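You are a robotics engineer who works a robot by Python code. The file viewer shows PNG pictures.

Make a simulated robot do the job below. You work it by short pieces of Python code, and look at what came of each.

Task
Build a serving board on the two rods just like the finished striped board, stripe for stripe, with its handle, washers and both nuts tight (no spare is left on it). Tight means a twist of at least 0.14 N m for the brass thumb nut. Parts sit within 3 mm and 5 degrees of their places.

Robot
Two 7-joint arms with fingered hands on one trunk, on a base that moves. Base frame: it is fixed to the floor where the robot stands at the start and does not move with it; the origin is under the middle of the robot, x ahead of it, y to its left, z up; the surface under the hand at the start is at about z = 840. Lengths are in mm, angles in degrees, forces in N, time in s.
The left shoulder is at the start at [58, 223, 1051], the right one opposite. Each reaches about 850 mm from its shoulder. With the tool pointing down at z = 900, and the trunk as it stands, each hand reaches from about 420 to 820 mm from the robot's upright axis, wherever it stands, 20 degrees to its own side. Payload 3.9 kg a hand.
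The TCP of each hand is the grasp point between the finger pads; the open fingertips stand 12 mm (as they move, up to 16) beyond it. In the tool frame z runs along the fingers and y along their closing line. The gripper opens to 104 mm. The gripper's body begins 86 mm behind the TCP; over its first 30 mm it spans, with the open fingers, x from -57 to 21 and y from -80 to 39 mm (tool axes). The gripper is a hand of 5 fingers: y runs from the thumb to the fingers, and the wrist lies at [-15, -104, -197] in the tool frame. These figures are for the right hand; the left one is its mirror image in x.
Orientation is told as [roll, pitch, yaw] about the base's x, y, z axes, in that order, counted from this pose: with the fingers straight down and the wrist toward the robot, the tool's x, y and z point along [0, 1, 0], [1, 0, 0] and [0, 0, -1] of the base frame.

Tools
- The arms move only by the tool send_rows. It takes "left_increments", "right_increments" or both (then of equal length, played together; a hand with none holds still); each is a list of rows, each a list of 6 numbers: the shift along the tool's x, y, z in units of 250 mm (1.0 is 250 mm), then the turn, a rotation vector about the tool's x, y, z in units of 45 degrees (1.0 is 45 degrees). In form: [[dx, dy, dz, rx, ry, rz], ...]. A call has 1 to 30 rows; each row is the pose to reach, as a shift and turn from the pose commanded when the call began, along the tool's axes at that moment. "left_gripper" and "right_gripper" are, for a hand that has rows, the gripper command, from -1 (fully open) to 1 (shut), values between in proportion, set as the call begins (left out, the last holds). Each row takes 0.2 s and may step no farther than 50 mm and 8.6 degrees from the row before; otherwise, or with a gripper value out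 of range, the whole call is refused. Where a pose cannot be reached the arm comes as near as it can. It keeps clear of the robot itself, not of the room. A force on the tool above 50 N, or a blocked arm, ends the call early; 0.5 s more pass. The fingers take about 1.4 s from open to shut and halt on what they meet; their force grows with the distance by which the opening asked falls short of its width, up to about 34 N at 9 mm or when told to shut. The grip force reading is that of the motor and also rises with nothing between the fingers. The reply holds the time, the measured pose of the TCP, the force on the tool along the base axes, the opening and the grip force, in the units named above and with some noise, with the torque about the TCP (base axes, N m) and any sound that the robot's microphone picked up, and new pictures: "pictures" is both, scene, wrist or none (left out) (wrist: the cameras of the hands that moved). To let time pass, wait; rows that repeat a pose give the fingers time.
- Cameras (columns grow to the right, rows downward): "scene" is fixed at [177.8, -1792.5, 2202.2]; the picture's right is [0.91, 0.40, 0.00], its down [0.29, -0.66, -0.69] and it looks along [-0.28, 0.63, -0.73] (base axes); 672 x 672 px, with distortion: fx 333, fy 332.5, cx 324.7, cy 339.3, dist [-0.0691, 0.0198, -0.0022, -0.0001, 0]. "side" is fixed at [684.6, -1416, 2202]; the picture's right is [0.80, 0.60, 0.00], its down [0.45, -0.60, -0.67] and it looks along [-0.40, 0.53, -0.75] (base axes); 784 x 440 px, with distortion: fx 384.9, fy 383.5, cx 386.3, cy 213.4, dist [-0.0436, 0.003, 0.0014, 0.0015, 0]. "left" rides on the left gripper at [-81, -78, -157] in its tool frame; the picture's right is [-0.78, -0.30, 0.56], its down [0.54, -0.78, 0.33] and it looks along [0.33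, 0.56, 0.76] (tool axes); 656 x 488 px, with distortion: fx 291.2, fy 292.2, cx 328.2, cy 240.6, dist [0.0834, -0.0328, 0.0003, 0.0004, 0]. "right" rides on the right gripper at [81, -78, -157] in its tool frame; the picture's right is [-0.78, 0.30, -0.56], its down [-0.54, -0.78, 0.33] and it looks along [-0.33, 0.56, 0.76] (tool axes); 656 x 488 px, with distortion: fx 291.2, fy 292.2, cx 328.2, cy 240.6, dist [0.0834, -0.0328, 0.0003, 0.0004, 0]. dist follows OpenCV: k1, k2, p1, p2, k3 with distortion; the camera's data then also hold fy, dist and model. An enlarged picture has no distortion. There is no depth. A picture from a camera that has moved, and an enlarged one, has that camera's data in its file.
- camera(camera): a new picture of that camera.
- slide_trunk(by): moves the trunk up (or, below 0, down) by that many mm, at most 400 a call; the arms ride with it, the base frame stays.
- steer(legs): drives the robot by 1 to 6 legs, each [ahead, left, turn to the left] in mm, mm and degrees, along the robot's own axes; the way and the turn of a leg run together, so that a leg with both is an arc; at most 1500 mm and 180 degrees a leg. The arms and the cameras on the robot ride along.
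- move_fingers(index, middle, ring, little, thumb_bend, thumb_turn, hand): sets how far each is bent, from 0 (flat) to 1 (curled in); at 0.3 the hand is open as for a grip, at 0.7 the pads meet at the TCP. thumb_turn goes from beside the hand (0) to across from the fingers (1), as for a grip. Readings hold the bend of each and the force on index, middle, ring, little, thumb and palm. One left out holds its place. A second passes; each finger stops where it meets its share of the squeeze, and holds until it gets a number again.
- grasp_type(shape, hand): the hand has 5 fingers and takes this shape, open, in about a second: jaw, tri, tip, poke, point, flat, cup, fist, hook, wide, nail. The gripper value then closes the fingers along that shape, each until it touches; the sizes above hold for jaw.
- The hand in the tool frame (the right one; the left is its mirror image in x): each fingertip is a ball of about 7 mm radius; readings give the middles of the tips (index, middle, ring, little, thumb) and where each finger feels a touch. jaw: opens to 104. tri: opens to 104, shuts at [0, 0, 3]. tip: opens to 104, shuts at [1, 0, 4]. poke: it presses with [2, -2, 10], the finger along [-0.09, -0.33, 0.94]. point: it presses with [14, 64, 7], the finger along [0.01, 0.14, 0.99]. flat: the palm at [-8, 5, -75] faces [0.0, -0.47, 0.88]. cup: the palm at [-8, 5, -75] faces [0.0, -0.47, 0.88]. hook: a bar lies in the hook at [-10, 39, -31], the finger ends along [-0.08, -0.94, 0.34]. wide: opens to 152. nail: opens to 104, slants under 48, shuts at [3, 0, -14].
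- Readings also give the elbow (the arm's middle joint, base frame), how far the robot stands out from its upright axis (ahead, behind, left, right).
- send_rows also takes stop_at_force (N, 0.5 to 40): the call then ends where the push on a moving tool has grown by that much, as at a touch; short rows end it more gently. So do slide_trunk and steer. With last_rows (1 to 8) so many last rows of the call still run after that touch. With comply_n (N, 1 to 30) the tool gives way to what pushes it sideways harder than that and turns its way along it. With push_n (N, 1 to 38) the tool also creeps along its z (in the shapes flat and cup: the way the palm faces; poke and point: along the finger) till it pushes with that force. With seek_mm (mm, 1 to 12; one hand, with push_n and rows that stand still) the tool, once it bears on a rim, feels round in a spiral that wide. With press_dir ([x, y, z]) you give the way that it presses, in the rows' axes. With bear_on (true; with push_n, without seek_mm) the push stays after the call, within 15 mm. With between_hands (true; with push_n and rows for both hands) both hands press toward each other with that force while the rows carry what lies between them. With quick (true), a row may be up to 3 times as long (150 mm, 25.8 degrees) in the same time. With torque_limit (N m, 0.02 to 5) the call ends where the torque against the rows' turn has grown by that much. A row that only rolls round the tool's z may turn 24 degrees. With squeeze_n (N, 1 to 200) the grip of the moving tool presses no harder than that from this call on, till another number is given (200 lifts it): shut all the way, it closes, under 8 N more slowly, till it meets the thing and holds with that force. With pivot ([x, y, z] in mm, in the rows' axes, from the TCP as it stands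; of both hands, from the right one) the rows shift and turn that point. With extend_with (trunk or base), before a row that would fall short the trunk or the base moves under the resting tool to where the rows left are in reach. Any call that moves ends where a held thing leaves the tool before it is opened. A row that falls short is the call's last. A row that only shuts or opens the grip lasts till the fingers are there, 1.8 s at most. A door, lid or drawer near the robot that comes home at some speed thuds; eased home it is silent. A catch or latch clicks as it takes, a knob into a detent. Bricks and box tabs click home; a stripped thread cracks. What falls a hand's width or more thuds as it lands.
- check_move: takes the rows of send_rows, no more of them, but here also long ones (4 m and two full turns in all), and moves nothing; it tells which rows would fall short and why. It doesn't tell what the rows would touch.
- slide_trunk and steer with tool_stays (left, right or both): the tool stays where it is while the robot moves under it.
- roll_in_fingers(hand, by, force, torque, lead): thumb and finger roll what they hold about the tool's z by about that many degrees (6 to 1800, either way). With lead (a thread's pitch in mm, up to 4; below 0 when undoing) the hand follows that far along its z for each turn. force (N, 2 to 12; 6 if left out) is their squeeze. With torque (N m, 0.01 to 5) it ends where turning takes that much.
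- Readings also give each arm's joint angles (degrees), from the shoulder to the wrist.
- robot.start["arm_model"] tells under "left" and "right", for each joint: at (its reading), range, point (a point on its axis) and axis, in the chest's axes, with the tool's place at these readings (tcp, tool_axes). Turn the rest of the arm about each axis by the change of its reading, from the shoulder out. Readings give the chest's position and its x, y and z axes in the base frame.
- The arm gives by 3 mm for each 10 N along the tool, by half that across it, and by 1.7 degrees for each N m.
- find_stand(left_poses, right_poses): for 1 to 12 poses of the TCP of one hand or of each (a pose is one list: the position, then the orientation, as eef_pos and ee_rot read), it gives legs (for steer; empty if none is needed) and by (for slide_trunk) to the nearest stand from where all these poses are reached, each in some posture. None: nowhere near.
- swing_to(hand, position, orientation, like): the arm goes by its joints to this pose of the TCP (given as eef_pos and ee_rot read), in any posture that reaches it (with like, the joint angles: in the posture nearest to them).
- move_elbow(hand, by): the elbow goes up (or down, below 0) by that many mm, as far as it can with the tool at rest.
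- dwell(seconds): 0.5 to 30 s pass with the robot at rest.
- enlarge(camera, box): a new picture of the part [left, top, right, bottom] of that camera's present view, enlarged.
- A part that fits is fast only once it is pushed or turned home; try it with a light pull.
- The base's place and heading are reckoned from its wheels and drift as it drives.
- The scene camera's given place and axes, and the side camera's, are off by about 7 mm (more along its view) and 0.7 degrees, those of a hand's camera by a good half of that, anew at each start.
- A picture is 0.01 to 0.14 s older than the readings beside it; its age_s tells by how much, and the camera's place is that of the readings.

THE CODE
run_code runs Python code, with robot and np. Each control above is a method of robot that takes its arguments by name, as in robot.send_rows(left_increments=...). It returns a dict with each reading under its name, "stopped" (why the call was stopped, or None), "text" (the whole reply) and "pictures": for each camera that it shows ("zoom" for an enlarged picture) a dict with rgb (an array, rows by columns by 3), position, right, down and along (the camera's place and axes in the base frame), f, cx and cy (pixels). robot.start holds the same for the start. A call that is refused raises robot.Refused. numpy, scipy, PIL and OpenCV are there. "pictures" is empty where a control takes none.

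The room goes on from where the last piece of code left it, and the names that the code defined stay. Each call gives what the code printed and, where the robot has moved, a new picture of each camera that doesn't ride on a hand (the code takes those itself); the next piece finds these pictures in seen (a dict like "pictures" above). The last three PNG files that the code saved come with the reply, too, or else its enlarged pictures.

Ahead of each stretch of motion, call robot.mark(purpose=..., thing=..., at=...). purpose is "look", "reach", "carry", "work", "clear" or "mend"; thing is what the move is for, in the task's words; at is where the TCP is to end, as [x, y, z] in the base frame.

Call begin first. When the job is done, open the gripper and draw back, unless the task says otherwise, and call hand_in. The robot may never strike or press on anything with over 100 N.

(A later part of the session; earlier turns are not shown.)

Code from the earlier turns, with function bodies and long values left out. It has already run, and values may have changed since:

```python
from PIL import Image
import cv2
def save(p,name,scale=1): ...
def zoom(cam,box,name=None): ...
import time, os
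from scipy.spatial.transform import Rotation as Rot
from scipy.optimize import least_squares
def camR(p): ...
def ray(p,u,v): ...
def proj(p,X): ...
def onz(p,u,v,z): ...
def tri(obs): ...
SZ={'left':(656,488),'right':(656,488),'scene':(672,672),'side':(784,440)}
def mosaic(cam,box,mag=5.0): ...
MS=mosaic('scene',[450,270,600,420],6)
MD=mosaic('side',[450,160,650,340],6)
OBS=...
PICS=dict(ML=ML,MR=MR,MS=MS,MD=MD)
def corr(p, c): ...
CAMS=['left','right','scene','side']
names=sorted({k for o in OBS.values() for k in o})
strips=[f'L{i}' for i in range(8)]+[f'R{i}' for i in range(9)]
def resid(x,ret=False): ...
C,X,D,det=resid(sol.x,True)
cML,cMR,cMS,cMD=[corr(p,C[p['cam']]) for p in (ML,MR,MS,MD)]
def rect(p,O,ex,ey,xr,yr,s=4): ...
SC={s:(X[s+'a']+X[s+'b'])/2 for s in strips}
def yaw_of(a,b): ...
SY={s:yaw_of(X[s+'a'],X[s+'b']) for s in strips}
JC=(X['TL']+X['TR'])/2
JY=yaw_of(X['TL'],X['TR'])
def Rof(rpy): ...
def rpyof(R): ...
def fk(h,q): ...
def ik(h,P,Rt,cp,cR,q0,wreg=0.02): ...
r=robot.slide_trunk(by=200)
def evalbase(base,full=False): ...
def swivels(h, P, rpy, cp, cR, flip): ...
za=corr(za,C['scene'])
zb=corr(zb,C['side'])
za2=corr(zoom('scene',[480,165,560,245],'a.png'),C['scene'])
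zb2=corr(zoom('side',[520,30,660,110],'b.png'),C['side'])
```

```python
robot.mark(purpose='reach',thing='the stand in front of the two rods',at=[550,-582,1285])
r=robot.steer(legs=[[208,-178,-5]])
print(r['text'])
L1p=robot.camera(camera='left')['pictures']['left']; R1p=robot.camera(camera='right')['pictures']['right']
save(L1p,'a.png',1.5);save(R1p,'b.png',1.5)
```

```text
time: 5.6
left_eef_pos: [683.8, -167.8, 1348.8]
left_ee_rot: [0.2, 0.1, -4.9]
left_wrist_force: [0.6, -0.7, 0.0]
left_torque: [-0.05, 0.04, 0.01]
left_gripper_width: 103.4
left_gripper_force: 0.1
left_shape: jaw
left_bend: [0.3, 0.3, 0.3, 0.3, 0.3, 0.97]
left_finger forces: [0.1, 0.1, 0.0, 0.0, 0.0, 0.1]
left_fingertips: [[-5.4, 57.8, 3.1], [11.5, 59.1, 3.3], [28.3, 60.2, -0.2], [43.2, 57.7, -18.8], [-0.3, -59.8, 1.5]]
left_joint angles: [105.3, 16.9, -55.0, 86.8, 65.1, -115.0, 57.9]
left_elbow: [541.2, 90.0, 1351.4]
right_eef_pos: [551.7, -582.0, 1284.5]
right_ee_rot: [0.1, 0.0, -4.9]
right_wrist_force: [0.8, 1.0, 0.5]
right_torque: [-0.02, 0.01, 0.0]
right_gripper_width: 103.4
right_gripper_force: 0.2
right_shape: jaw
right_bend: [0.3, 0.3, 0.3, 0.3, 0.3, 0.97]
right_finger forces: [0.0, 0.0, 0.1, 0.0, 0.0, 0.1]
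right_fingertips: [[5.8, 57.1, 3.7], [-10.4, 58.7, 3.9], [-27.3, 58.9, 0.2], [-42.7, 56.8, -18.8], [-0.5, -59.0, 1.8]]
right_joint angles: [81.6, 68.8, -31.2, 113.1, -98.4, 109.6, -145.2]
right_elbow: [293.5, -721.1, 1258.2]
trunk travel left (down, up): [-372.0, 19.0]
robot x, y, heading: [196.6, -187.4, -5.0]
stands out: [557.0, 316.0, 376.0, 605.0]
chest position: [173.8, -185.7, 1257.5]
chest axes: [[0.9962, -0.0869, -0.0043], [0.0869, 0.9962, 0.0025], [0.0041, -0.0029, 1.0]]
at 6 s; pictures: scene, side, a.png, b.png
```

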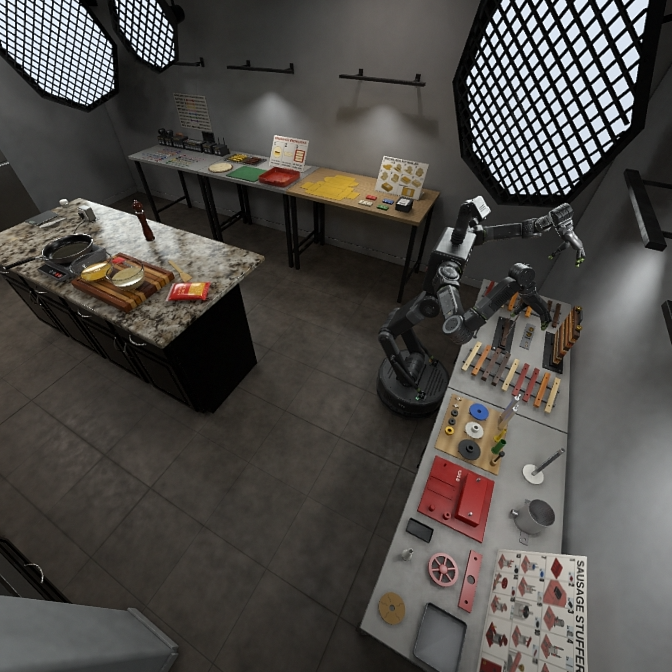

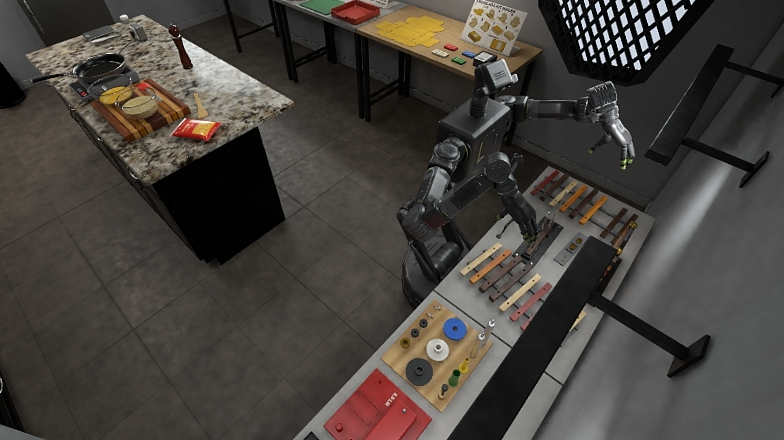

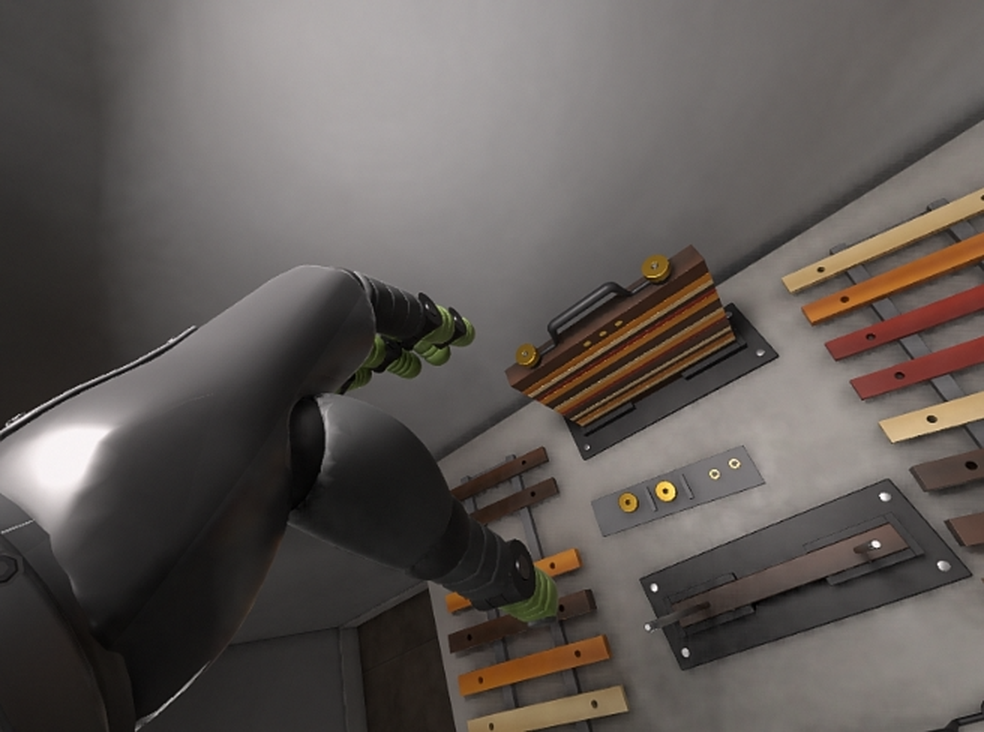

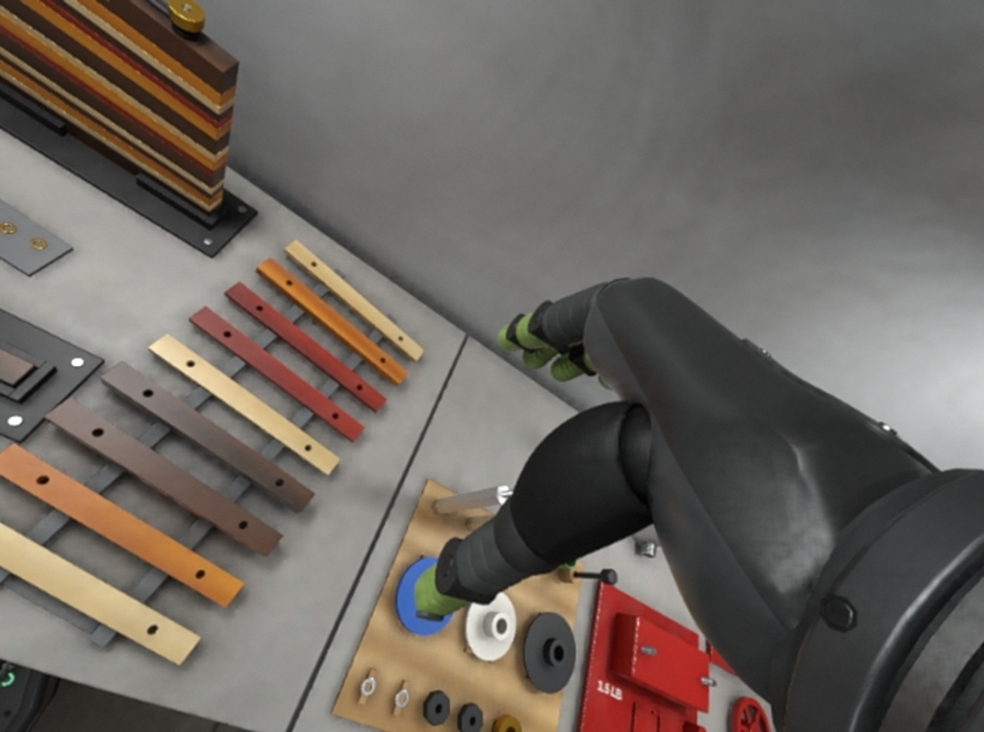

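```python
ps=[robot.camera(camera='left')['pictures']['left'] for _ in range(4)]
np.set_printoptions(precision=4)
for p in ps: print(p['position'],p['along'])
np.set_printoptions(precision=1)
ML1=mosaic('left',[290,130,656,488],4); MR1=mosaic('right',[0,60,300,460],4)
from scipy import ndimage as ndi
def findcirc(p,P,rad,win=6,s=8,ret=False,ez=None):
    W=win+rad+2
    ex,ey=np.array([1.,0,0]),np.array([0,1.,0])
    if ez is not None: ex,ey=ez
    im=rect(p,P,ex,ey,(-W,W),(-W,W),s).astype(np.float32)
    if (im.sum(2)==0).mean()>0.02: return None
    g=cv2.GaussianBlur(np.sqrt(im),(0,0),1.2)
    gx=cv2.Sobel(g,cv2.CV_32F,1,0);gy=cv2.Sobel(g,cv2.CV_32F,0,1)
    n=48; sc=np.zeros(im.shape[:2],np.float32)
    for a in np.arange(n)*2*np.pi/n:
        e=np.linalg.norm(gx*np.cos(a)+gy*np.sin(a),axis=2)**0.5
        sc+=cv2.warpAffine(e,np.array([[1,0,-rad*s*np.cos(a)],[0,1,-rad*s*np.sin(a)]]),e.shape[::-1])/n
    sc=cv2.GaussianBlur(sc,(0,0),0.8)
    m=int((rad+2)*s); sub=sc[m:-m,m:-m]; j,i=np.unravel_index(sub.argmax(),sub.shape); j+=m;i+=m
    di=(sc[j,i-1]-sc[j,i+1])/(2*(sc[j,i-1]-2*sc[j,i]+sc[j,i+1])+1e-9); dj=(sc[j-1,i]-sc[j+1,i])/(2*(sc[j-1,i]-2*sc[j,i]+sc[j+1,i])+1e-9)
    i2,j2=i+np.clip(di,-1,1),j+np.clip(dj,-1,1)
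    Pn=np.array(P)+ex*(i2/s-W)+ey*(W-j2/s)
    q=sc[j,i]/np.median(sub)
    if ret:
        v=im.astype(np.uint8).copy(); cv2.circle(v,(int(round(i2*16)),int(round(j2*16))),int(rad*s*16),(0,255,0),1,cv2.LINE_AA,4); return Pn,q,sc[j,i],v
    return Pn,q,sc[j,i]
for n,p in(('R1a',cMR),('L3a',cML),('J1',cML),('N1',cML),('W1',cML),('TL',cML),('H1',cML),('H2',cMR)):
    rs=np.arange(1.5,16,0.1); sc=[findcirc(p,X[n],rr,1)[2] for rr in rs]
    print(n,[(round(rs[i],1),round(float(sc[i]),1)) for i in range(1,len(rs)-1) if sc[i]>sc[i-1] and sc[i]>sc[i+1] and sc[i]>0.75*max(sc)])
save(ML1,'a.png')
```

```text
[ 599.3 -243.  1505.9] [ 0.5816  0.2879 -0.7607]
[ 599.3 -243.  1505.9] [ 0.5816  0.2879 -0.7607]
[ 599.3 -243.  1505.9] [ 0.5816  0.2879 -0.7607]
[ 599.3 -243.  1505.9] [ 0.5816  0.2879 -0.7607]
R1a [(np.float64(4.0), 4.0)]
L3a [(np.float64(4.1), 3.9)]
J1 [(np.float64(4.2), 4.4)]
N1 [(np.float64(3.3), 4.2), (np.float64(12.6), 3.4)]
W1 [(np.float64(3.0), 3.2), (np.float64(3.3), 3.4), (np.float64(4.3), 3.0), (np.float64(4.7), 3.0), (np.float64(5.1), 3.0), (np.float64(6.0), 3.6)]
TL [(np.float64(2.0), 4.4)]
H1 [(np.float64(4.0), 3.0), (np.float64(10.5), 2.8), (np.float64(11.1), 2.3)]
H2 [(np.float64(3.9), 3.0), (np.float64(10.5), 2.8)]
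at 6 s; pictures: a.png
```

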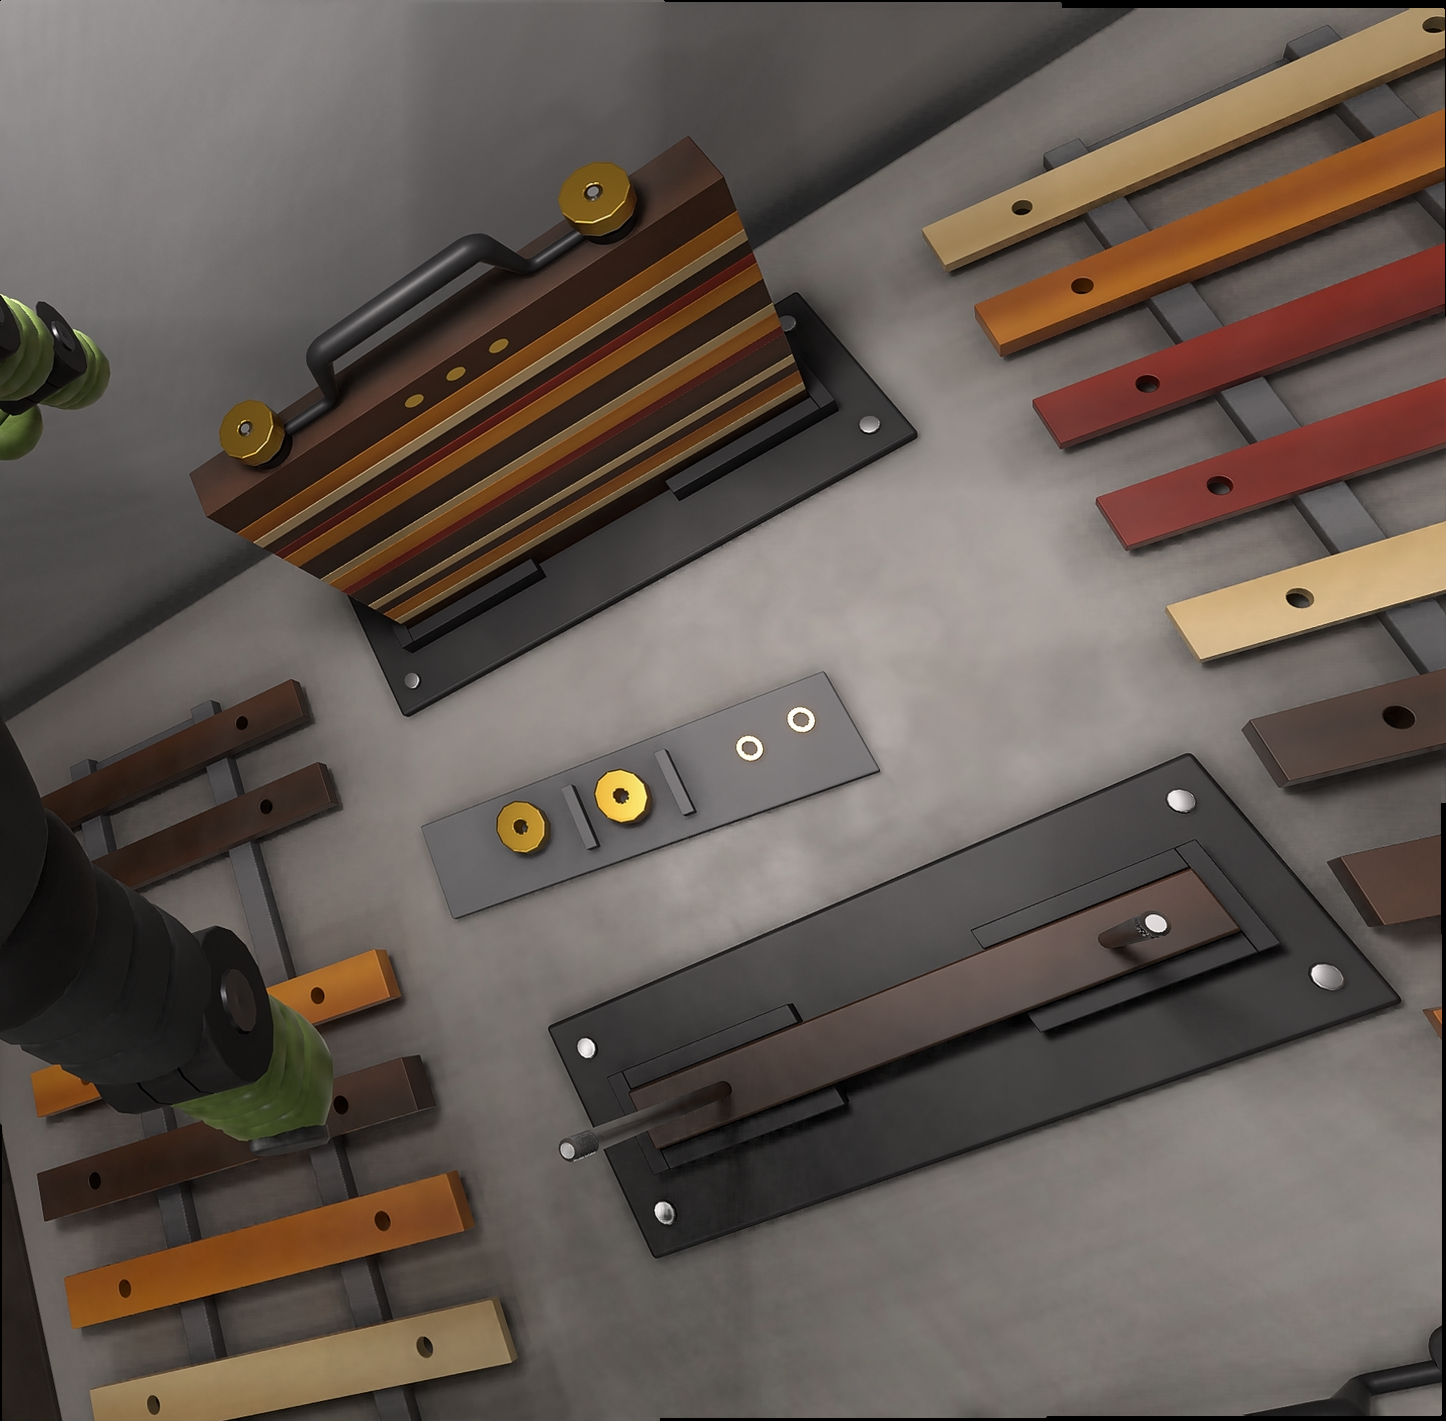

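```python
def RAD(n):
    if n[0] in 'LR' or n[0]=='H': return 4.0
    return {'J':4.2,'K':4.2,'N':3.3,'W':6.0,'T':2.0}[n[0]]
VIEWS={}
def lite(p): return {k:v for k,v in p.items() if k!='rgb'}
def detect(p,cp_,ns,win=5,qmin=1.35):
    ob={};tiles=[]
    for n in ns:
        uv=proj(cp_,X[n])[0]; h,w=p['rgb'].shape[:2]
        if not(5<uv[0]<w-5 and 5<uv[1]<h-5): continue
        o=findcirc(cp_,X[n],RAD(n),win,ret=True)
        if o is None: continue
        Pn,q,sc,v=o; v=cv2.resize(v,(130,130)); ok=q>qmin
        cv2.putText(v,f'{n} {q:.2f}',(2,12),0,0.42,(255,255,255) if ok else (255,0,0),1); d=Pn-X[n]; cv2.putText(v,f'{d[0]:.1f} {d[1]:.1f}',(2,126),0,0.42,(255,255,0),1)
        tiles.append(v)
        if ok: ob[n]=tuple(proj(cp_,Pn)[0])
    return ob,tiles
def sheet(tiles,name,n=10):
    tiles=list(tiles)
    while len(tiles)%n: tiles.append(np.zeros_like(tiles[0]))
    Image.fromarray(np.vstack([np.hstack(tiles[i:i+n]) for i in range(0,len(tiles),n)])).save(name)
T=[]
for k,p in(('ML1',ML1),('MR1',MR1)):
    ob,t=detect(p,corr(p,C[p['cam']]),names,7); T+=t; VIEWS[k]=dict(p=lite(p),ob=ob,ep=1)
sheet(T,'a.png')
```

```text
at 6 s; pictures: a.png
```

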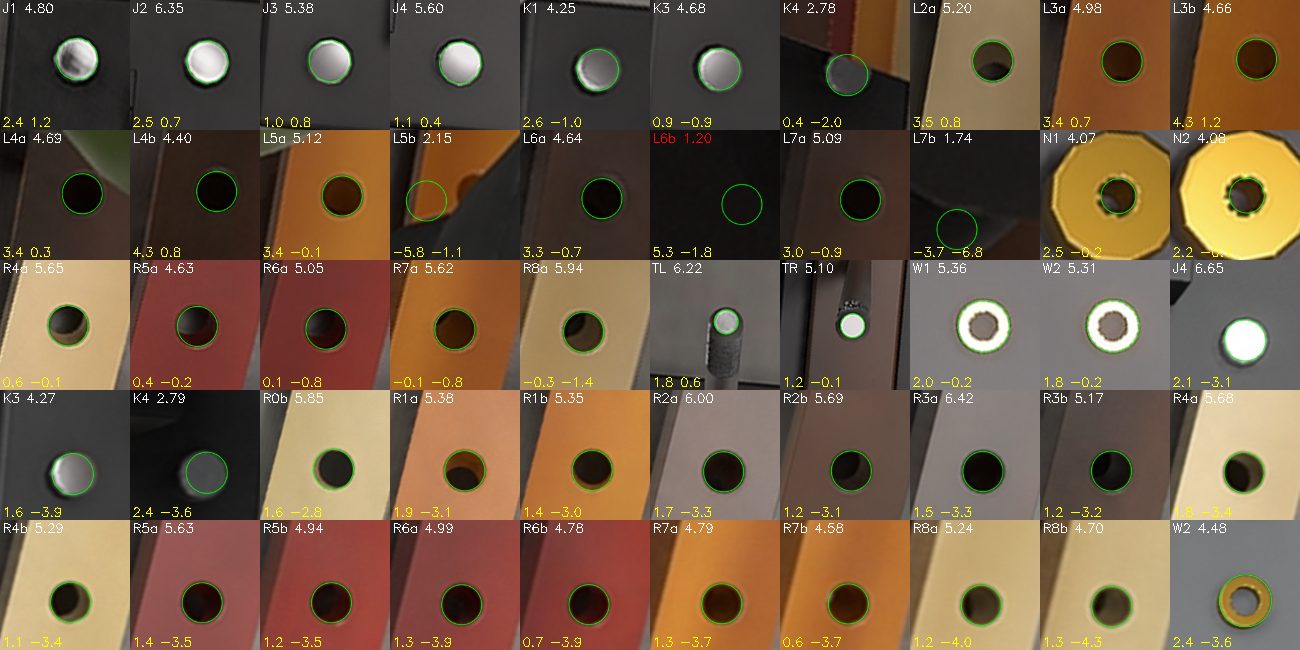

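```python
for k,p in(('ML1',ML1),('MR1',MR1)):
    ob,t=detect(p,corr(p,C[p['cam']]),names,7,3.3); VIEWS[k]=dict(p=lite(p),ob=ob,ep=1)
for k,p in PICS.items():
    ob,t=detect(p,corr(p,C[p['cam']]),list(OBS[k]),2,1.5); VIEWS[k]=dict(p=lite(p),ob=ob,ep=0); print(k,len(ob),len(OBS[k]))
TH=dict(L0=9,L1=24,L2=9,L3=15,L4=24,L5=15,L6=11,L7=11,R0=9,R1=15,R2=26,R3=24,R4=9,R5=9,R6=9,R7=15,R8=9)
def epo(p,e):
    Rz=Rot.from_euler('z',e[2],degrees=True).as_matrix(); c=np.array([600,-190,0.]); q=dict(p)
    q['position']=Rz@(np.array(p['position'])-c)+c+np.array([e[0],e[1],0])
    for k in('right','down','along'): q[k]=Rz@np.array(p[k])
    return q
from scipy.sparse import lil_matrix
E0=np.zeros(3); VN={}
def bundle(sp=0.3,sr=0.08,verbose=True):
    global C,X,E0,VN,ZR
    vk=list(VIEWS); nv=len(vk); o0=28+6*nv
    def un(x): return {c:x[6*i:6*i+6] for i,c in enumerate(CAMS)},x[24:27],x[27],{k:x[28+6*i:34+6*i] for i,k in enumerate(vk)},{n:x[o0+3*i:o0+3+3*i] for i,n in enumerate(names)}
    def res(x,ret=False):
        Cc,e,zr,vn,Xx=un(x); rr=[];det={}
        for k in vk:
            v=VIEWS[k]; p=corr(v['p'],Cc[v['p']['cam']]+vn[k]); 
            if v['ep']==0: p=epo(p,e)
            ks=list(v['ob']); d=proj(p,[Xx[n] for n in ks])-np.array([v['ob'][n] for n in ks]); rr+=list(d.ravel()/0.5); det[k]=dict(zip(ks,d))
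            hand=v['p']['cam'] in('left','right')
            rr+=list(vn[k][:3]/(sp if hand else .01))+list(vn[k][3:]/(sr if hand else .001))
        for c in CAMS:
            s=(2.5,0.25) if c in('left','right') else (5,0.45)
            rr+=list(Cc[c][:3]/s[0])+list(Cc[c][3:]/s[1])
        rr+=list(e/np.array([5,5,.5]))
        for s in strips: rr+=[(Xx[s+'a'][2]-zr-TH[s])/0.15,(Xx[s+'b'][2]-zr-TH[s])/0.15,(np.linalg.norm(Xx[s+'a']-Xx[s+'b'])-160)/0.1]
        zb=[Xx[k][2] for k in('J1','J2','J3','J4','K1','K3','K4')]; rr+=list((np.array(zb)-np.mean(zb))/0.2)
        for a,b in(('N1','N2'),('W1','W2'),('TL','TR'),('H1','H2')): rr.append((Xx[a][2]-Xx[b][2])/0.1)
        rr.append((np.linalg.norm(Xx['TL']-Xx['TR'])-160)/0.2);rr.append((np.linalg.norm(Xx['H1']-Xx['H2'])-160)/0.1)
        return det if ret else np.array(rr)
    x0=np.r_[np.concatenate([C[c] for c in CAMS]),E0,globals().get('ZR',855),np.concatenate([VN.get(k,np.zeros(6)) for k in vk]),np.concatenate([X[n] for n in names])]
    s=least_squares(res,x0,loss='soft_l1',x_scale='jac',max_nfev=40)
    C,E0,ZR,VN,X=un(s.x); det=res(s.x,True)
    if verbose:
        with np.printoptions(precision=2):
            print(C,'E0',E0,'rail',round(ZR,2))
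            for k in vk: print(k,len(det[k]),round(float(np.sqrt(np.mean([e**2 for e in det[k].values()]))),2),VN[k],{n:e for n,e in det[k].items() if np.abs(e).max()>1.5})
    upd()
def upd():
    global SC,SY,JC,JY
    SC={s:(X[s+'a']+X[s+'b'])/2 for s in strips}; SY={s:yaw_of(X[s+'a'],X[s+'b']) for s in strips}
    JC=(X['TL']+X['TR'])/2; JY=yaw_of(X['TL'],X['TR'])
t=time.time();bundle();print(time.time()-t)
for s in strips: print(s,SC[s],round(SY[s],2))
print(JC,JY,np.mean([X[k] for k in('J1','J2','J3','J4')],axis=0),yaw_of(X['J1'],X['J3']))
for n in ('TL','TR','H1','H2','N1','N2','W1','W2'): print(n,X[n])
```

```text
ML 25 25
MR 24 25
MS 29 46
MD 34 40
{'left': array([2.82, 1.71, 2.57, 0.17, 0.19, 0.16]), 'right': array([ 2.17, -2.13, -3.14,  0.19, -0.35, -0.13]), 'scene': array([ 0.02,  0.18,  6.15, -0.42,  0.22,  0.08]), 'side': array([-1.22,  0.41, -7.28, -0.52, -0.3 , -0.36])} E0 [ 2.26 -1.85 -0.19] rail 855.28
ML1 25 0.17 [ 0.13 -0.06  0.06  0.03  0.02 -0.07] {}
MR1 20 0.16 [-0.07 -0.04 -0.12  0.03 -0.07  0.02] {}
ML 25 0.11 [-0.09  0.08 -0.03 -0.01 -0.01  0.11] {}
MR 24 0.16 [ 0.1   0.01  0.08 -0.02  0.03 -0.04] {}
MS 29 0.12 [ 0.  0.  0. -0.  0.  0.] {}
MD 34 0.11 [-0.  0. -0. -0. -0. -0.] {}
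11.265475511550903
L0 [483.8 171.8 864.3] -9.62
L1 [535.  163.2 879.3] -9.63
L2 [586.2 154.5 864.3] -9.65
L3 [637.5 145.8 870.3] -9.63
L4 [688.8 137.1 879.3] -9.65
L5 [740.  128.4 870.3] -9.64
L6 [842.6 110.9 866.3] -9.65
L7 [893.9 102.3 866.3] -9.65
R0 [ 445.4 -440.7  864.3] -14.01
R1 [ 495.9 -453.3  870.3] -13.99
R2 [ 546.4 -465.9  881.3] -13.98
R3 [ 596.8 -478.4  879.3] -13.98
R4 [ 647.3 -491.   864.3] -13.98
R5 [ 697.8 -503.5  864.3] -14.03
R6 [ 748.2 -516.1  864.3] -14.01
R7 [ 798.7 -528.6  870.3] -14.01
R8 [ 849.2 -541.2  864.3] -14.0
[ 602.1 -193.2 1109.6] -4.827377323922235 [ 602.1 -193.1  854. ] -4.8373109950013085
TL [ 608.8 -113.6 1109.6]
TR [ 595.3 -272.9 1109.7]
H1 [ 467.9 -117.   849.5]
H2 [ 447.2 -275.7  849.5]
N1 [747.4 -91.5 863.3]
N2 [ 735.2 -143.5  863.3]
W1 [ 725.9 -206.4  850.7]
W2 [ 725.1 -233.6  850.7]
at 6 s; pictures: none, as the robot has not moved
```

```python
ST=dict(r)
def chest(): return np.array(ST['chest position'],float),np.array(ST['chest axes'],float).T
cp,cR=chest()
def fkw(h,q):
    p,R,pts=fk(h,q); return cR@p+cp,cR@R,pts@cR.T+cp
for h in('left','right'):
    p,R,_=fkw(h,ST[h+'_joint angles']); print(p,ST[h+'_eef_pos'],rpyof(R))
q0=np.array(ST['right_joint angles'])
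for tgt in ([720,-530,1020],[780,-535,980]):
    rs=swivels('right',tgt,[0,0,-14],cp,cR,False)
    for m,q,el in rs[5:12:2]:
        path=np.array([fkw('right',q0+(q-q0)*t)[0] for t in np.linspace(0,1,11)])
        a,b=path[0],path[-1]; dev=max(np.linalg.norm(np.cross(p-a,(b-a)/np.linalg.norm(b-a))) for p in path)
        print(tgt,m,q,el,'dev',round(dev),'min',path.min(0).round(),'max',path.max(0).round())
print('posts',tri([(epo(corr(MS,C['scene']),E0),409,733),(epo(corr(MD,C['side']),E0),258,952)]))
print('back edge',onz(corr(MR1,C['right']),*proj(MR1,onz(R1p,465/1.5,335/1.5,840))[0],840) )
```

```text
[ 682.9 -166.1 1349.3] [683.8, -167.8, 1348.8] [-0.  -0.1 -4.9]
[ 549.9 -581.3 1284.6] [551.7, -582.0, 1284.5] [ 0.  0. -5.]
[720, -530, 1020] 45 [ 89.  57. -95.  99.  56. -63.  61.] [ 366. -688. 1250.] dev 291 min [ 550. -581. 1024.] max [ 817. -352. 1440.]
[720, -530, 1020] 45 [ 74.  56. -75.  99.  51. -70.  56.] [ 362. -686. 1206.] dev 285 min [ 550. -581. 1023.] max [ 820. -364. 1462.]
[720, -530, 1020] 37 [ 60.  52. -55.  99.  46. -78.  49.] [ 361. -673. 1158.] dev 282 min [ 550. -581. 1022.] max [ 820. -368. 1488.]
[720, -530, 1020] 29 [ 47.  44. -35.  99.  37. -86.  39.] [ 363. -643. 1103.] dev 278 min [ 550. -590. 1016.] max [ 816. -370. 1513.]
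[780, -535, 980] 52 [ 84.  47. -95.  82.  57. -56.  56.] [ 408. -656. 1230.] dev 299 min [ 550. -581.  979.] max [ 868. -358. 1418.]
[780, -535, 980] 52 [ 71.  46. -75.  82.  50. -63.  50.] [ 401. -653. 1185.] dev 297 min [ 550. -581.  976.] max [ 872. -371. 1445.]
[780, -535, 980] 44 [ 59.  43. -55.  82.  42. -71.  42.] [ 397. -637. 1138.] dev 299 min [ 550. -581.  975.] max [ 869. -379. 1474.]
[780, -535, 980] 37 [ 49.  35. -35.  82.  32. -78.  32.] [ 396. -605. 1090.] dev 304 min [ 550. -610.  975.] max [ 865. -381. 1507.]
posts (array([ 624. , -768.3, 1042.6]), [0.2, 0.2])
back edge [ 915.3 -727.1  840. ]
at 6 s; pictures: none, as the robot has not moved
```

```python
CMD={h:(np.array(ST[h+'_eef_pos'],float),Rof(ST[h+'_ee_rot'])) for h in('left','right')}
def torows(h,poses,base=None):
    p0,R0_=base or CMD[h]
    return [list(map(float,np.r_[R0_.T@(np.array(p)-p0)/250,np.degrees(Rot.from_matrix(R0_.T@R).as_rotvec())/45])) for p,R in poses]
def PZ(p,z=None,yaw=0,pitch=0,roll=0):
    return (np.array([p[0],p[1],p[2] if z is None else z],float),Rof([roll,pitch,yaw]))
def chk(h,poses):
    o=robot.check_move(**{h+'_increments':torows(h,poses)}); return o['text']
def cyc(s,h):
    return [PZ(SC[s],920,SY[s]),PZ(SC[s],862,SY[s]),PZ(SC[s],920,SY[s]),PZ((JC*.4+SC[s]*.6),1125,JY),PZ(JC,1130,JY),PZ(JC,883,JY),PZ(JC+[-80,7,0],930,JY)]
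print(chk('right',cyc('R8','right')))
print(chk('right',[PZ(SC['R4'],920,-14),PZ(SC['R2'],875,-14),PZ(SC['R1'],865,-14),PZ(SC['R1'],900,-14),PZ(SC['R0'],875,-14),PZ(SC['R0'],862,-14)]))
print(chk('left',cyc('L7','left')))
print(chk('left',cyc('L2','left')+[PZ(SC['R0'],920,-14),PZ(SC['R0'],862,-14)]))
for m,q,el in swivels('left',[445,-441,862],[0,0,-14],cp,cR,False): print(m,q,el)
```

```text
every row is in reach
right fingertips at the last pose, as now bent (base frame): [[579.0, -184.0, 928.0], [578.0, -201.0, 927.0], [577.0, -218.0, 931.0], [573.0, -233.0, 950.0], [461.0, -180.0, 929.0]]
right hand would fall short: row 3, 5, 6 (row 3: joint 5 at its end (1 is at the shoulder); short by 41.0 mm and 0.0 degrees; another posture of the arm reaches the last pose; with extend_with the robot looks for a place from which the rows are in reach)
right fingertips at the last pose, as now bent (base frame): [[501.0, -448.0, 860.0], [498.0, -465.0, 859.0], [494.0, -481.0, 863.0], [488.0, -495.0, 883.0], [386.0, -425.0, 861.0]]
every row is in reach
left fingertips at the last pose, as now bent (base frame): [[579.0, -196.0, 928.0], [581.0, -179.0, 927.0], [583.0, -163.0, 931.0], [582.0, -147.0, 950.0], [463.0, -181.0, 929.0]]
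left hand would fall short: row 8, 9 (row 8: the arm would meet the robot's body; short by 7.0 mm and 0.0 degrees; no clear posture reaches the last pose from here; it does with the base -100.0 mm ahead and 0.0 to the left; it does with the tool turned by [4.0, 15.0, 0.0] degrees about the base axes; with extend_with the robot looks for a place from which the rows are in reach)
left fingertips at the last pose, as now bent (base frame): [[500.0, -460.0, 861.0], [505.0, -444.0, 860.0], [510.0, -428.0, 864.0], [511.0, -412.0, 883.0], [388.0, -426.0, 862.0]]
-50 [ 154.  -73. -135.   85.  112.  -19.  135.] [ 252. -286. 1323.]
-54 [ 171.  -77. -125.   85.  129.  -14.  124.] [ 224. -289. 1312.]
-3 [  70.  -26. -115.   85.   38.  -87.  114.] [ 484. -147. 1153.]
2 [  57.  -21. -105.   85.   24.  -94.  102.] [ 465. -124. 1091.]
4 [ 44. -19. -95.  85.   9. -98.  90.] [ 429. -110. 1039.]
4 [ 31. -19. -85.  85.  -7. -98.  77.] [ 379. -106. 1000.]
2 [ 19. -21. -75.  85. -22. -95.  64.] [ 318. -111.  977.]
-3 [  5. -26. -65.  85. -36. -88.  51.] [ 251. -127.  973.]
-10 [ -9. -33. -55.  85. -51. -77.  40.] [ 183. -155.  994.]
-22 [-26. -45. -45.  85. -67. -61.  30.] [ 124. -197. 1052.]
at 6 s; pictures: scene, side
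```

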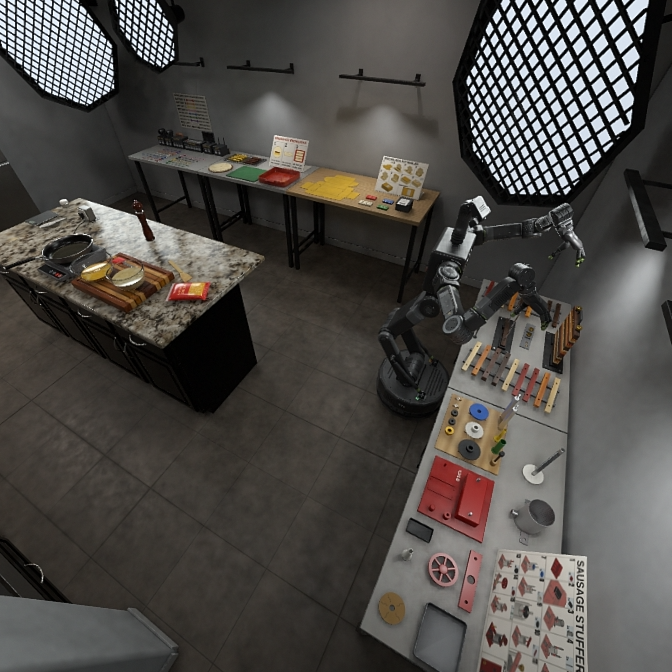

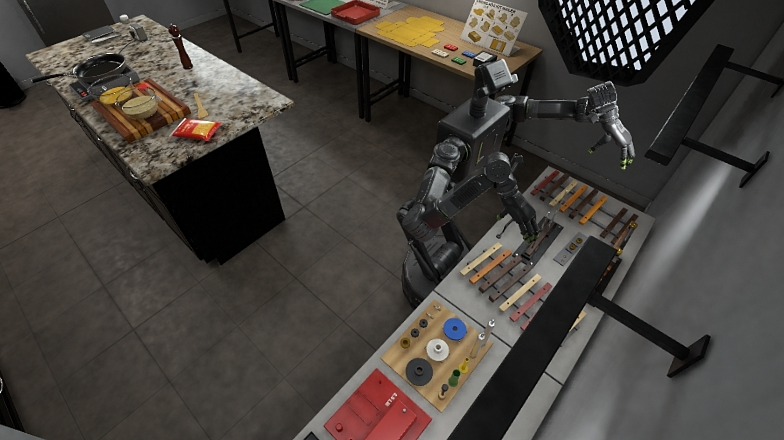

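```python
from scipy.spatial.transform import Slerp
def G(w): return float(np.clip(1-2*w/104,-1,1))
def cur(h): return (np.array(ST[h+'_eef_pos'],float),Rof(ST[h+'_ee_rot']))
def smooth_path(start,wps,vmax=44,rmax=7.5,blend=30,ease=True,n=None):
    P=[start]+list(wps)
    # dense polyline with rounded corners, uniform in a mixed metric
    seg=[max(np.linalg.norm(b[0]-a[0])/vmax,np.degrees(Rot.from_matrix(a[1].T@b[1]).magnitude())/rmax,1e-4) for a,b in zip(P[:-1],P[1:])]
    S=np.r_[0,np.cumsum(seg)]; sl=Slerp(S,Rot.from_matrix([p[1] for p in P])); pts=np.array([p[0] for p in P])
    lin=lambda s:np.array([np.interp(s,S,pts[:,k]) for k in range(3)])
    def at(s):
        for i in range(1,len(P)-1):
            b=min(blend/vmax,seg[i-1]*.45,seg[i]*.45)
            if b>1e-3 and abs(s-S[i])<b:
                t=(s-S[i]+b)/(2*b); return (1-t)**2*lin(S[i]-b)+2*t*(1-t)*pts[i]+t*t*lin(S[i]+b)
        return lin(s)
    L=S[-1]
    m=n or (int(np.ceil(L+1.2)) if ease else max(1,int(np.ceil(L))))
    w=np.ones(m)
    if ease and m>=3: w[0]=0.5;w[-1]=0.35
    if ease and m>=5: w[-2]=0.95
    ss=np.cumsum(w)/w.sum()*L
    return [(at(min(s,L)),sl(min(s,L)).as_matrix()) for s in ss]
def brief(o,h):
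    return f"{h[0]} t={o['time']} pos={o[h+'_eef_pos']} rot={o[h+'_ee_rot']} F={o[h+'_wrist_force']} T={o[h+'_torque']} w={o[h+'_gripper_width']} ff={o[h+'_finger forces']} el={o[h+'_elbow']} q={np.round(o[h+'_joint angles']).astype(int).tolist()} stop={o['stopped']}"
def take(o,hs,quiet=False):
    ST.update({k:v for k,v in o.items() if k!='pictures'})
    if not quiet:
        for h in hs: print(brief(ST,h))
        head=o['text'].split('time:')[0].strip()
        if head: print('   >>',head)
    return o
def move(h,wps,grip=None,vmax=44,blend=30,ease=True,hold=0,check=False,base=None,n=None,quiet=False,**kw):
    b=base or cur(h); ps=smooth_path(b,wps,vmax,blend=blend,ease=ease,n=n); ps+=[ps[-1]]*hold
    rows=torows(h,ps,b)
    if check:
        t=robot.check_move(**{h+'_increments':rows})['text']
        if not t.startswith('every row'): print(t); raise Exception('out of reach')
    a={h+'_increments':rows}
    if grip is not None: a[h+'_gripper']=grip
    return take(robot.send_rows(**a,**kw),[h],quiet)
tgt=PZ(SC['L5'],915,SY['L5'])
robot.mark(purpose='reach',thing='orange strip',at=tgt[0].tolist())
o=move('left',[PZ([725,60,1080],None,-8),tgt],grip=G(36),check=True,blend=60)
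print(o['text'])
```

```text
l t=9.4 pos=[737.4, 129.4, 917.0] rot=[-0.3, -0.1, -9.7] F=[-0.6, -0.3, -0.2] T=[-0.01, 0.02, 0.02] w=35.8 ff=[0.1, 0.0, 0.0, 0.0, 0.0, 0.0] el=[384.8, 315.9, 1189.3] q=[61, 66, -78, 96, 55, -44, 37] stop=None
time: 9.4
left_eef_pos: [737.4, 129.4, 917.0]
left_ee_rot: [-0.3, -0.1, -9.7]
left_wrist_force: [-0.6, -0.3, -0.2]
left_torque: [-0.01, 0.02, 0.02]
left_gripper_width: 35.8
left_gripper_force: 0.0
left_shape: jaw
left_bend: [0.56, 0.56, 0.56, 0.56, 0.56, 1.0]
left_finger forces: [0.1, 0.0, 0.0, 0.0, 0.0, 0.0]
left_fingertips: [[-6.1, 24.5, 3.7], [11.2, 25.3, 3.3], [27.3, 26.2, 0.1], [42.5, 26.8, -11.8], [0.6, -26.1, 2.4]]
left_joint angles: [60.8, 66.5, -78.4, 96.4, 54.6, -43.7, 37.3]
left_elbow: [384.8, 315.9, 1189.3]
right_eef_pos: [550.3, -580.8, 1285.8]
right_ee_rot: [0.0, -0.1, -4.9]
right_wrist_force: [0.1, 0.2, 0.4]
right_torque: [-0.01, 0.0, -0.02]
right_gripper_width: 103.4
right_gripper_force: 0.1
right_shape: jaw
right_bend: [0.3, 0.3, 0.3, 0.3, 0.3, 0.97]
right_finger forces: [0.0, 0.0, 0.1, 0.0, 0.1, 0.0]
right_fingertips: [[5.8, 57.1, 3.7], [-10.4, 58.7, 3.9], [-27.3, 58.9, 0.2], [-42.7, 56.8, -18.8], [-0.5, -59.0, 1.8]]
right_joint angles: [80.9, 69.2, -31.1, 113.4, -98.4, 108.9, -145.3]
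right_elbow: [291.3, -722.0, 1259.0]
left joints allow a turn about the tool's z of: [130.0, -170.0]
trunk travel left (down, up): [-372.0, 19.0]
robot x, y, heading: [196.6, -187.3, -5.0]
stands out: [571.0, 315.0, 584.0, 602.0]
chest position: [172.1, -182.9, 1260.3]
chest axes: [[0.9962, -0.0868, -0.0022], [0.0868, 0.9962, 0.0], [0.0022, -0.0002, 1.0]]
at 9 s; pictures: scene, side
```

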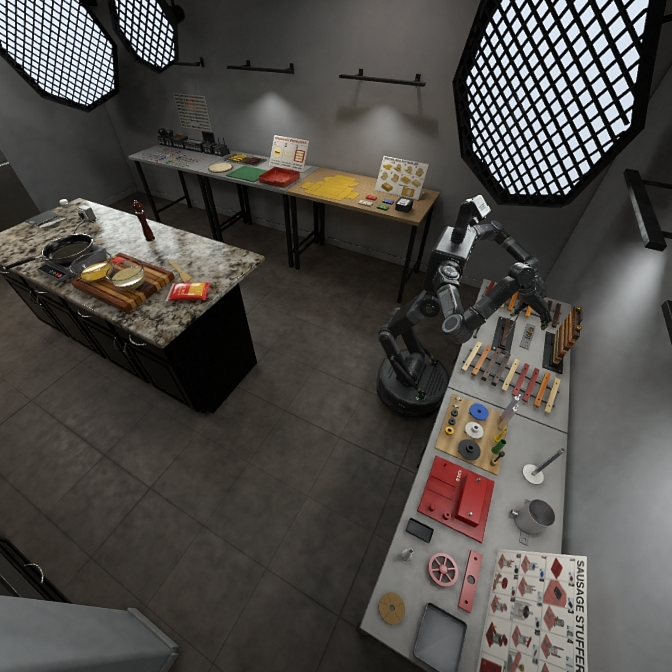

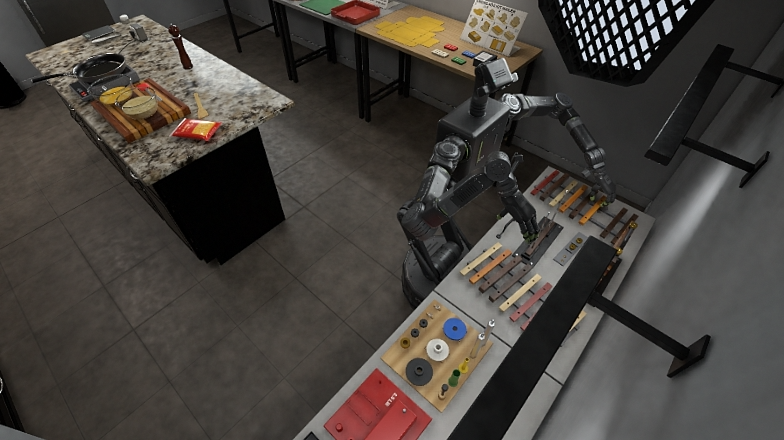

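```python
cp,cR=chest()
tg=[670,-530,1070]
rs=swivels('right',tg,[0,0,-14],cp,cR,False); like=[q for m,q,el in rs if q[2]==-85][0]; print(like)
robot.mark(purpose='reach',thing='cream strip',at=[849,-541,915])
try:
    o=take(robot.swing_to(hand='right',position=tg,orientation=[0,0,-14],like=like.tolist()),['right','left'])
except robot.Refused as e: print('refused',e)
```

```text
[ 87.  64. -85. 111.  58. -72.  60.]
r t=15.2 pos=[670.9, -531.1, 1069.5] rot=[-0.2, 0.0, -13.9] F=[0.4, 0.2, 0.2] T=[0.01, -0.01, 0.0] w=103.6 ff=[0.0, 0.0, 0.1, 0.0, 0.1, 0.1] el=[327.7, -707.3, 1243.7] q=[86, 64, -83, 111, 59, -74, 59] stop=None
l t=15.2 pos=[737.8, 129.4, 916.7] rot=[-0.3, -0.1, -9.7] F=[0.2, -0.6, 0.1] T=[-0.01, 0.02, 0.01] w=35.8 ff=[0.0, 0.0, 0.0, 0.0, 0.0, 0.1] el=[387.6, 316.9, 1190.2] q=[63, 67, -80, 97, 56, -44, 37] stop=None
at 15 s; pictures: scene, side
```

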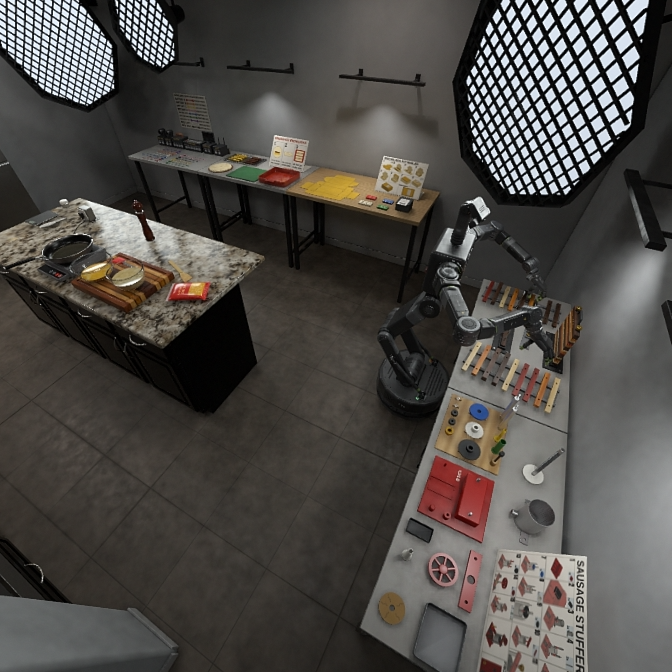

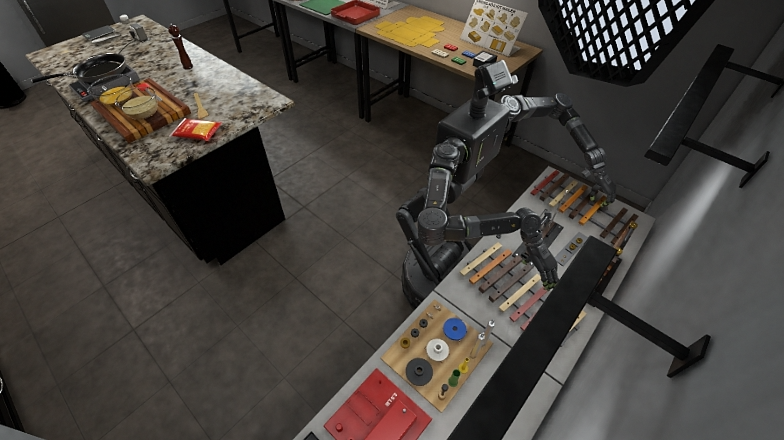

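```python
GONE=set()
def zoomat(cam,raw,P,mag=5):
    W,H=SZ[cam]; bw,bh=int(W/mag),int(H/mag); uv=proj(raw,P).mean(0)
    x0=int(np.clip(uv[0]-bw/2,0,W-bw)); y0=int(np.clip(uv[1]-bh/2,0,H-bh))
    z=robot.enlarge(camera=cam,box=[x0,y0,x0+bw,y0+bh])['pictures']['zoom']; z['cam']=cam; return z
def addview(cam,key,ns=None,mag=3,qmin=3.3,win=3.5):
    raw=robot.camera(camera=cam)['pictures'][cam]; W,H=SZ[cam]; cr=corr(raw,C[cam])
    ns=[n for n in (ns or names) if n not in GONE and n[:2] not in GONE]
    vis=[]
    for n in ns:
        c=camR(cr)@(X[n]-cr['position'])
        if c[2]<=0 or np.hypot(c[0],c[1])/c[2]>1.4: continue
        u,v=proj(cr,X[n])[0]
        if 8<u<W-8 and 8<v<H-8: vis.append(n)
    ob={};tiles=[];ref=None; todo=list(vis)
    while todo:
        z=zoomat(cam,cr,X[todo[0]],mag); cz=corr(z,C[cam]); h,w=z['rgb'].shape[:2]
        if ref is None: ref=lite(z); ref.update(f=1200.,cx=0.,cy=0.)
        here=[n for i,n in enumerate(todo) if i==0 or (60<proj(cz,X[n])[0][0]<w-60 and 60<proj(cz,X[n])[0][1]<h-60)]
        o,t=detect(z,cz,here,win,qmin); tiles+=t
        for n,(u,v) in o.items(): ob[n]=((u-z['cx'])/z['f']*1200,(v-z['cy'])/z['f']*1200)
        todo=[n for n in todo if n not in here]
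    if len(ob)>=3: VIEWS[key]=dict(p=ref,ob=ob,ep=1)
    return raw,tiles
rawR,t1=addview('right','R2'); rawL,t2=addview('left','L2')
sheet(t1+t2,'a.png'); save(rawR,'b.png',1.5); save(rawL,'c.png',1.5)
bundle(); print(JC,JY,SC['R8'],SC['L5'])
```

```text
{'left': array([3.17, 1.62, 2.76, 0.19, 0.23, 0.22]), 'right': array([ 2.2 , -2.12, -3.17,  0.15, -0.31, -0.09]), 'scene': array([-1.11, -0.28,  6.46, -0.42,  0.25,  0.11]), 'side': array([-2.23,  0.04, -6.98, -0.53, -0.27, -0.33])} E0 [ 2.63 -1.99 -0.23] rail 855.21
ML1 25 0.18 [ 0.12 -0.18 -0.    0.07  0.01 -0.08] {}
MR1 20 0.16 [-0.09 -0.02 -0.09  0.01 -0.05  0.03] {}
ML 25 0.17 [-0.17  0.04 -0.08 -0.   -0.04  0.08] {}
MR 24 0.16 [ 0.03  0.07  0.18 -0.01  0.02 -0.05] {}
MS 29 0.12 [-0. -0.  0. -0.  0.  0.] {}
MD 34 0.11 [-0.  0. -0. -0. -0. -0.] {}
R2 12 0.09 [ 0.08 -0.07 -0.1   0.01  0.    0.  ] {}
L2 6 0.16 [ 0.06  0.16  0.11 -0.03  0.05  0.02] {}
[ 602.3 -193.7 1109.6] -4.9031914267271555 [ 849.1 -542.   864.2] [740.9 127.7 870.2]
at 15 s; pictures: a.png, b.png, c.png
```

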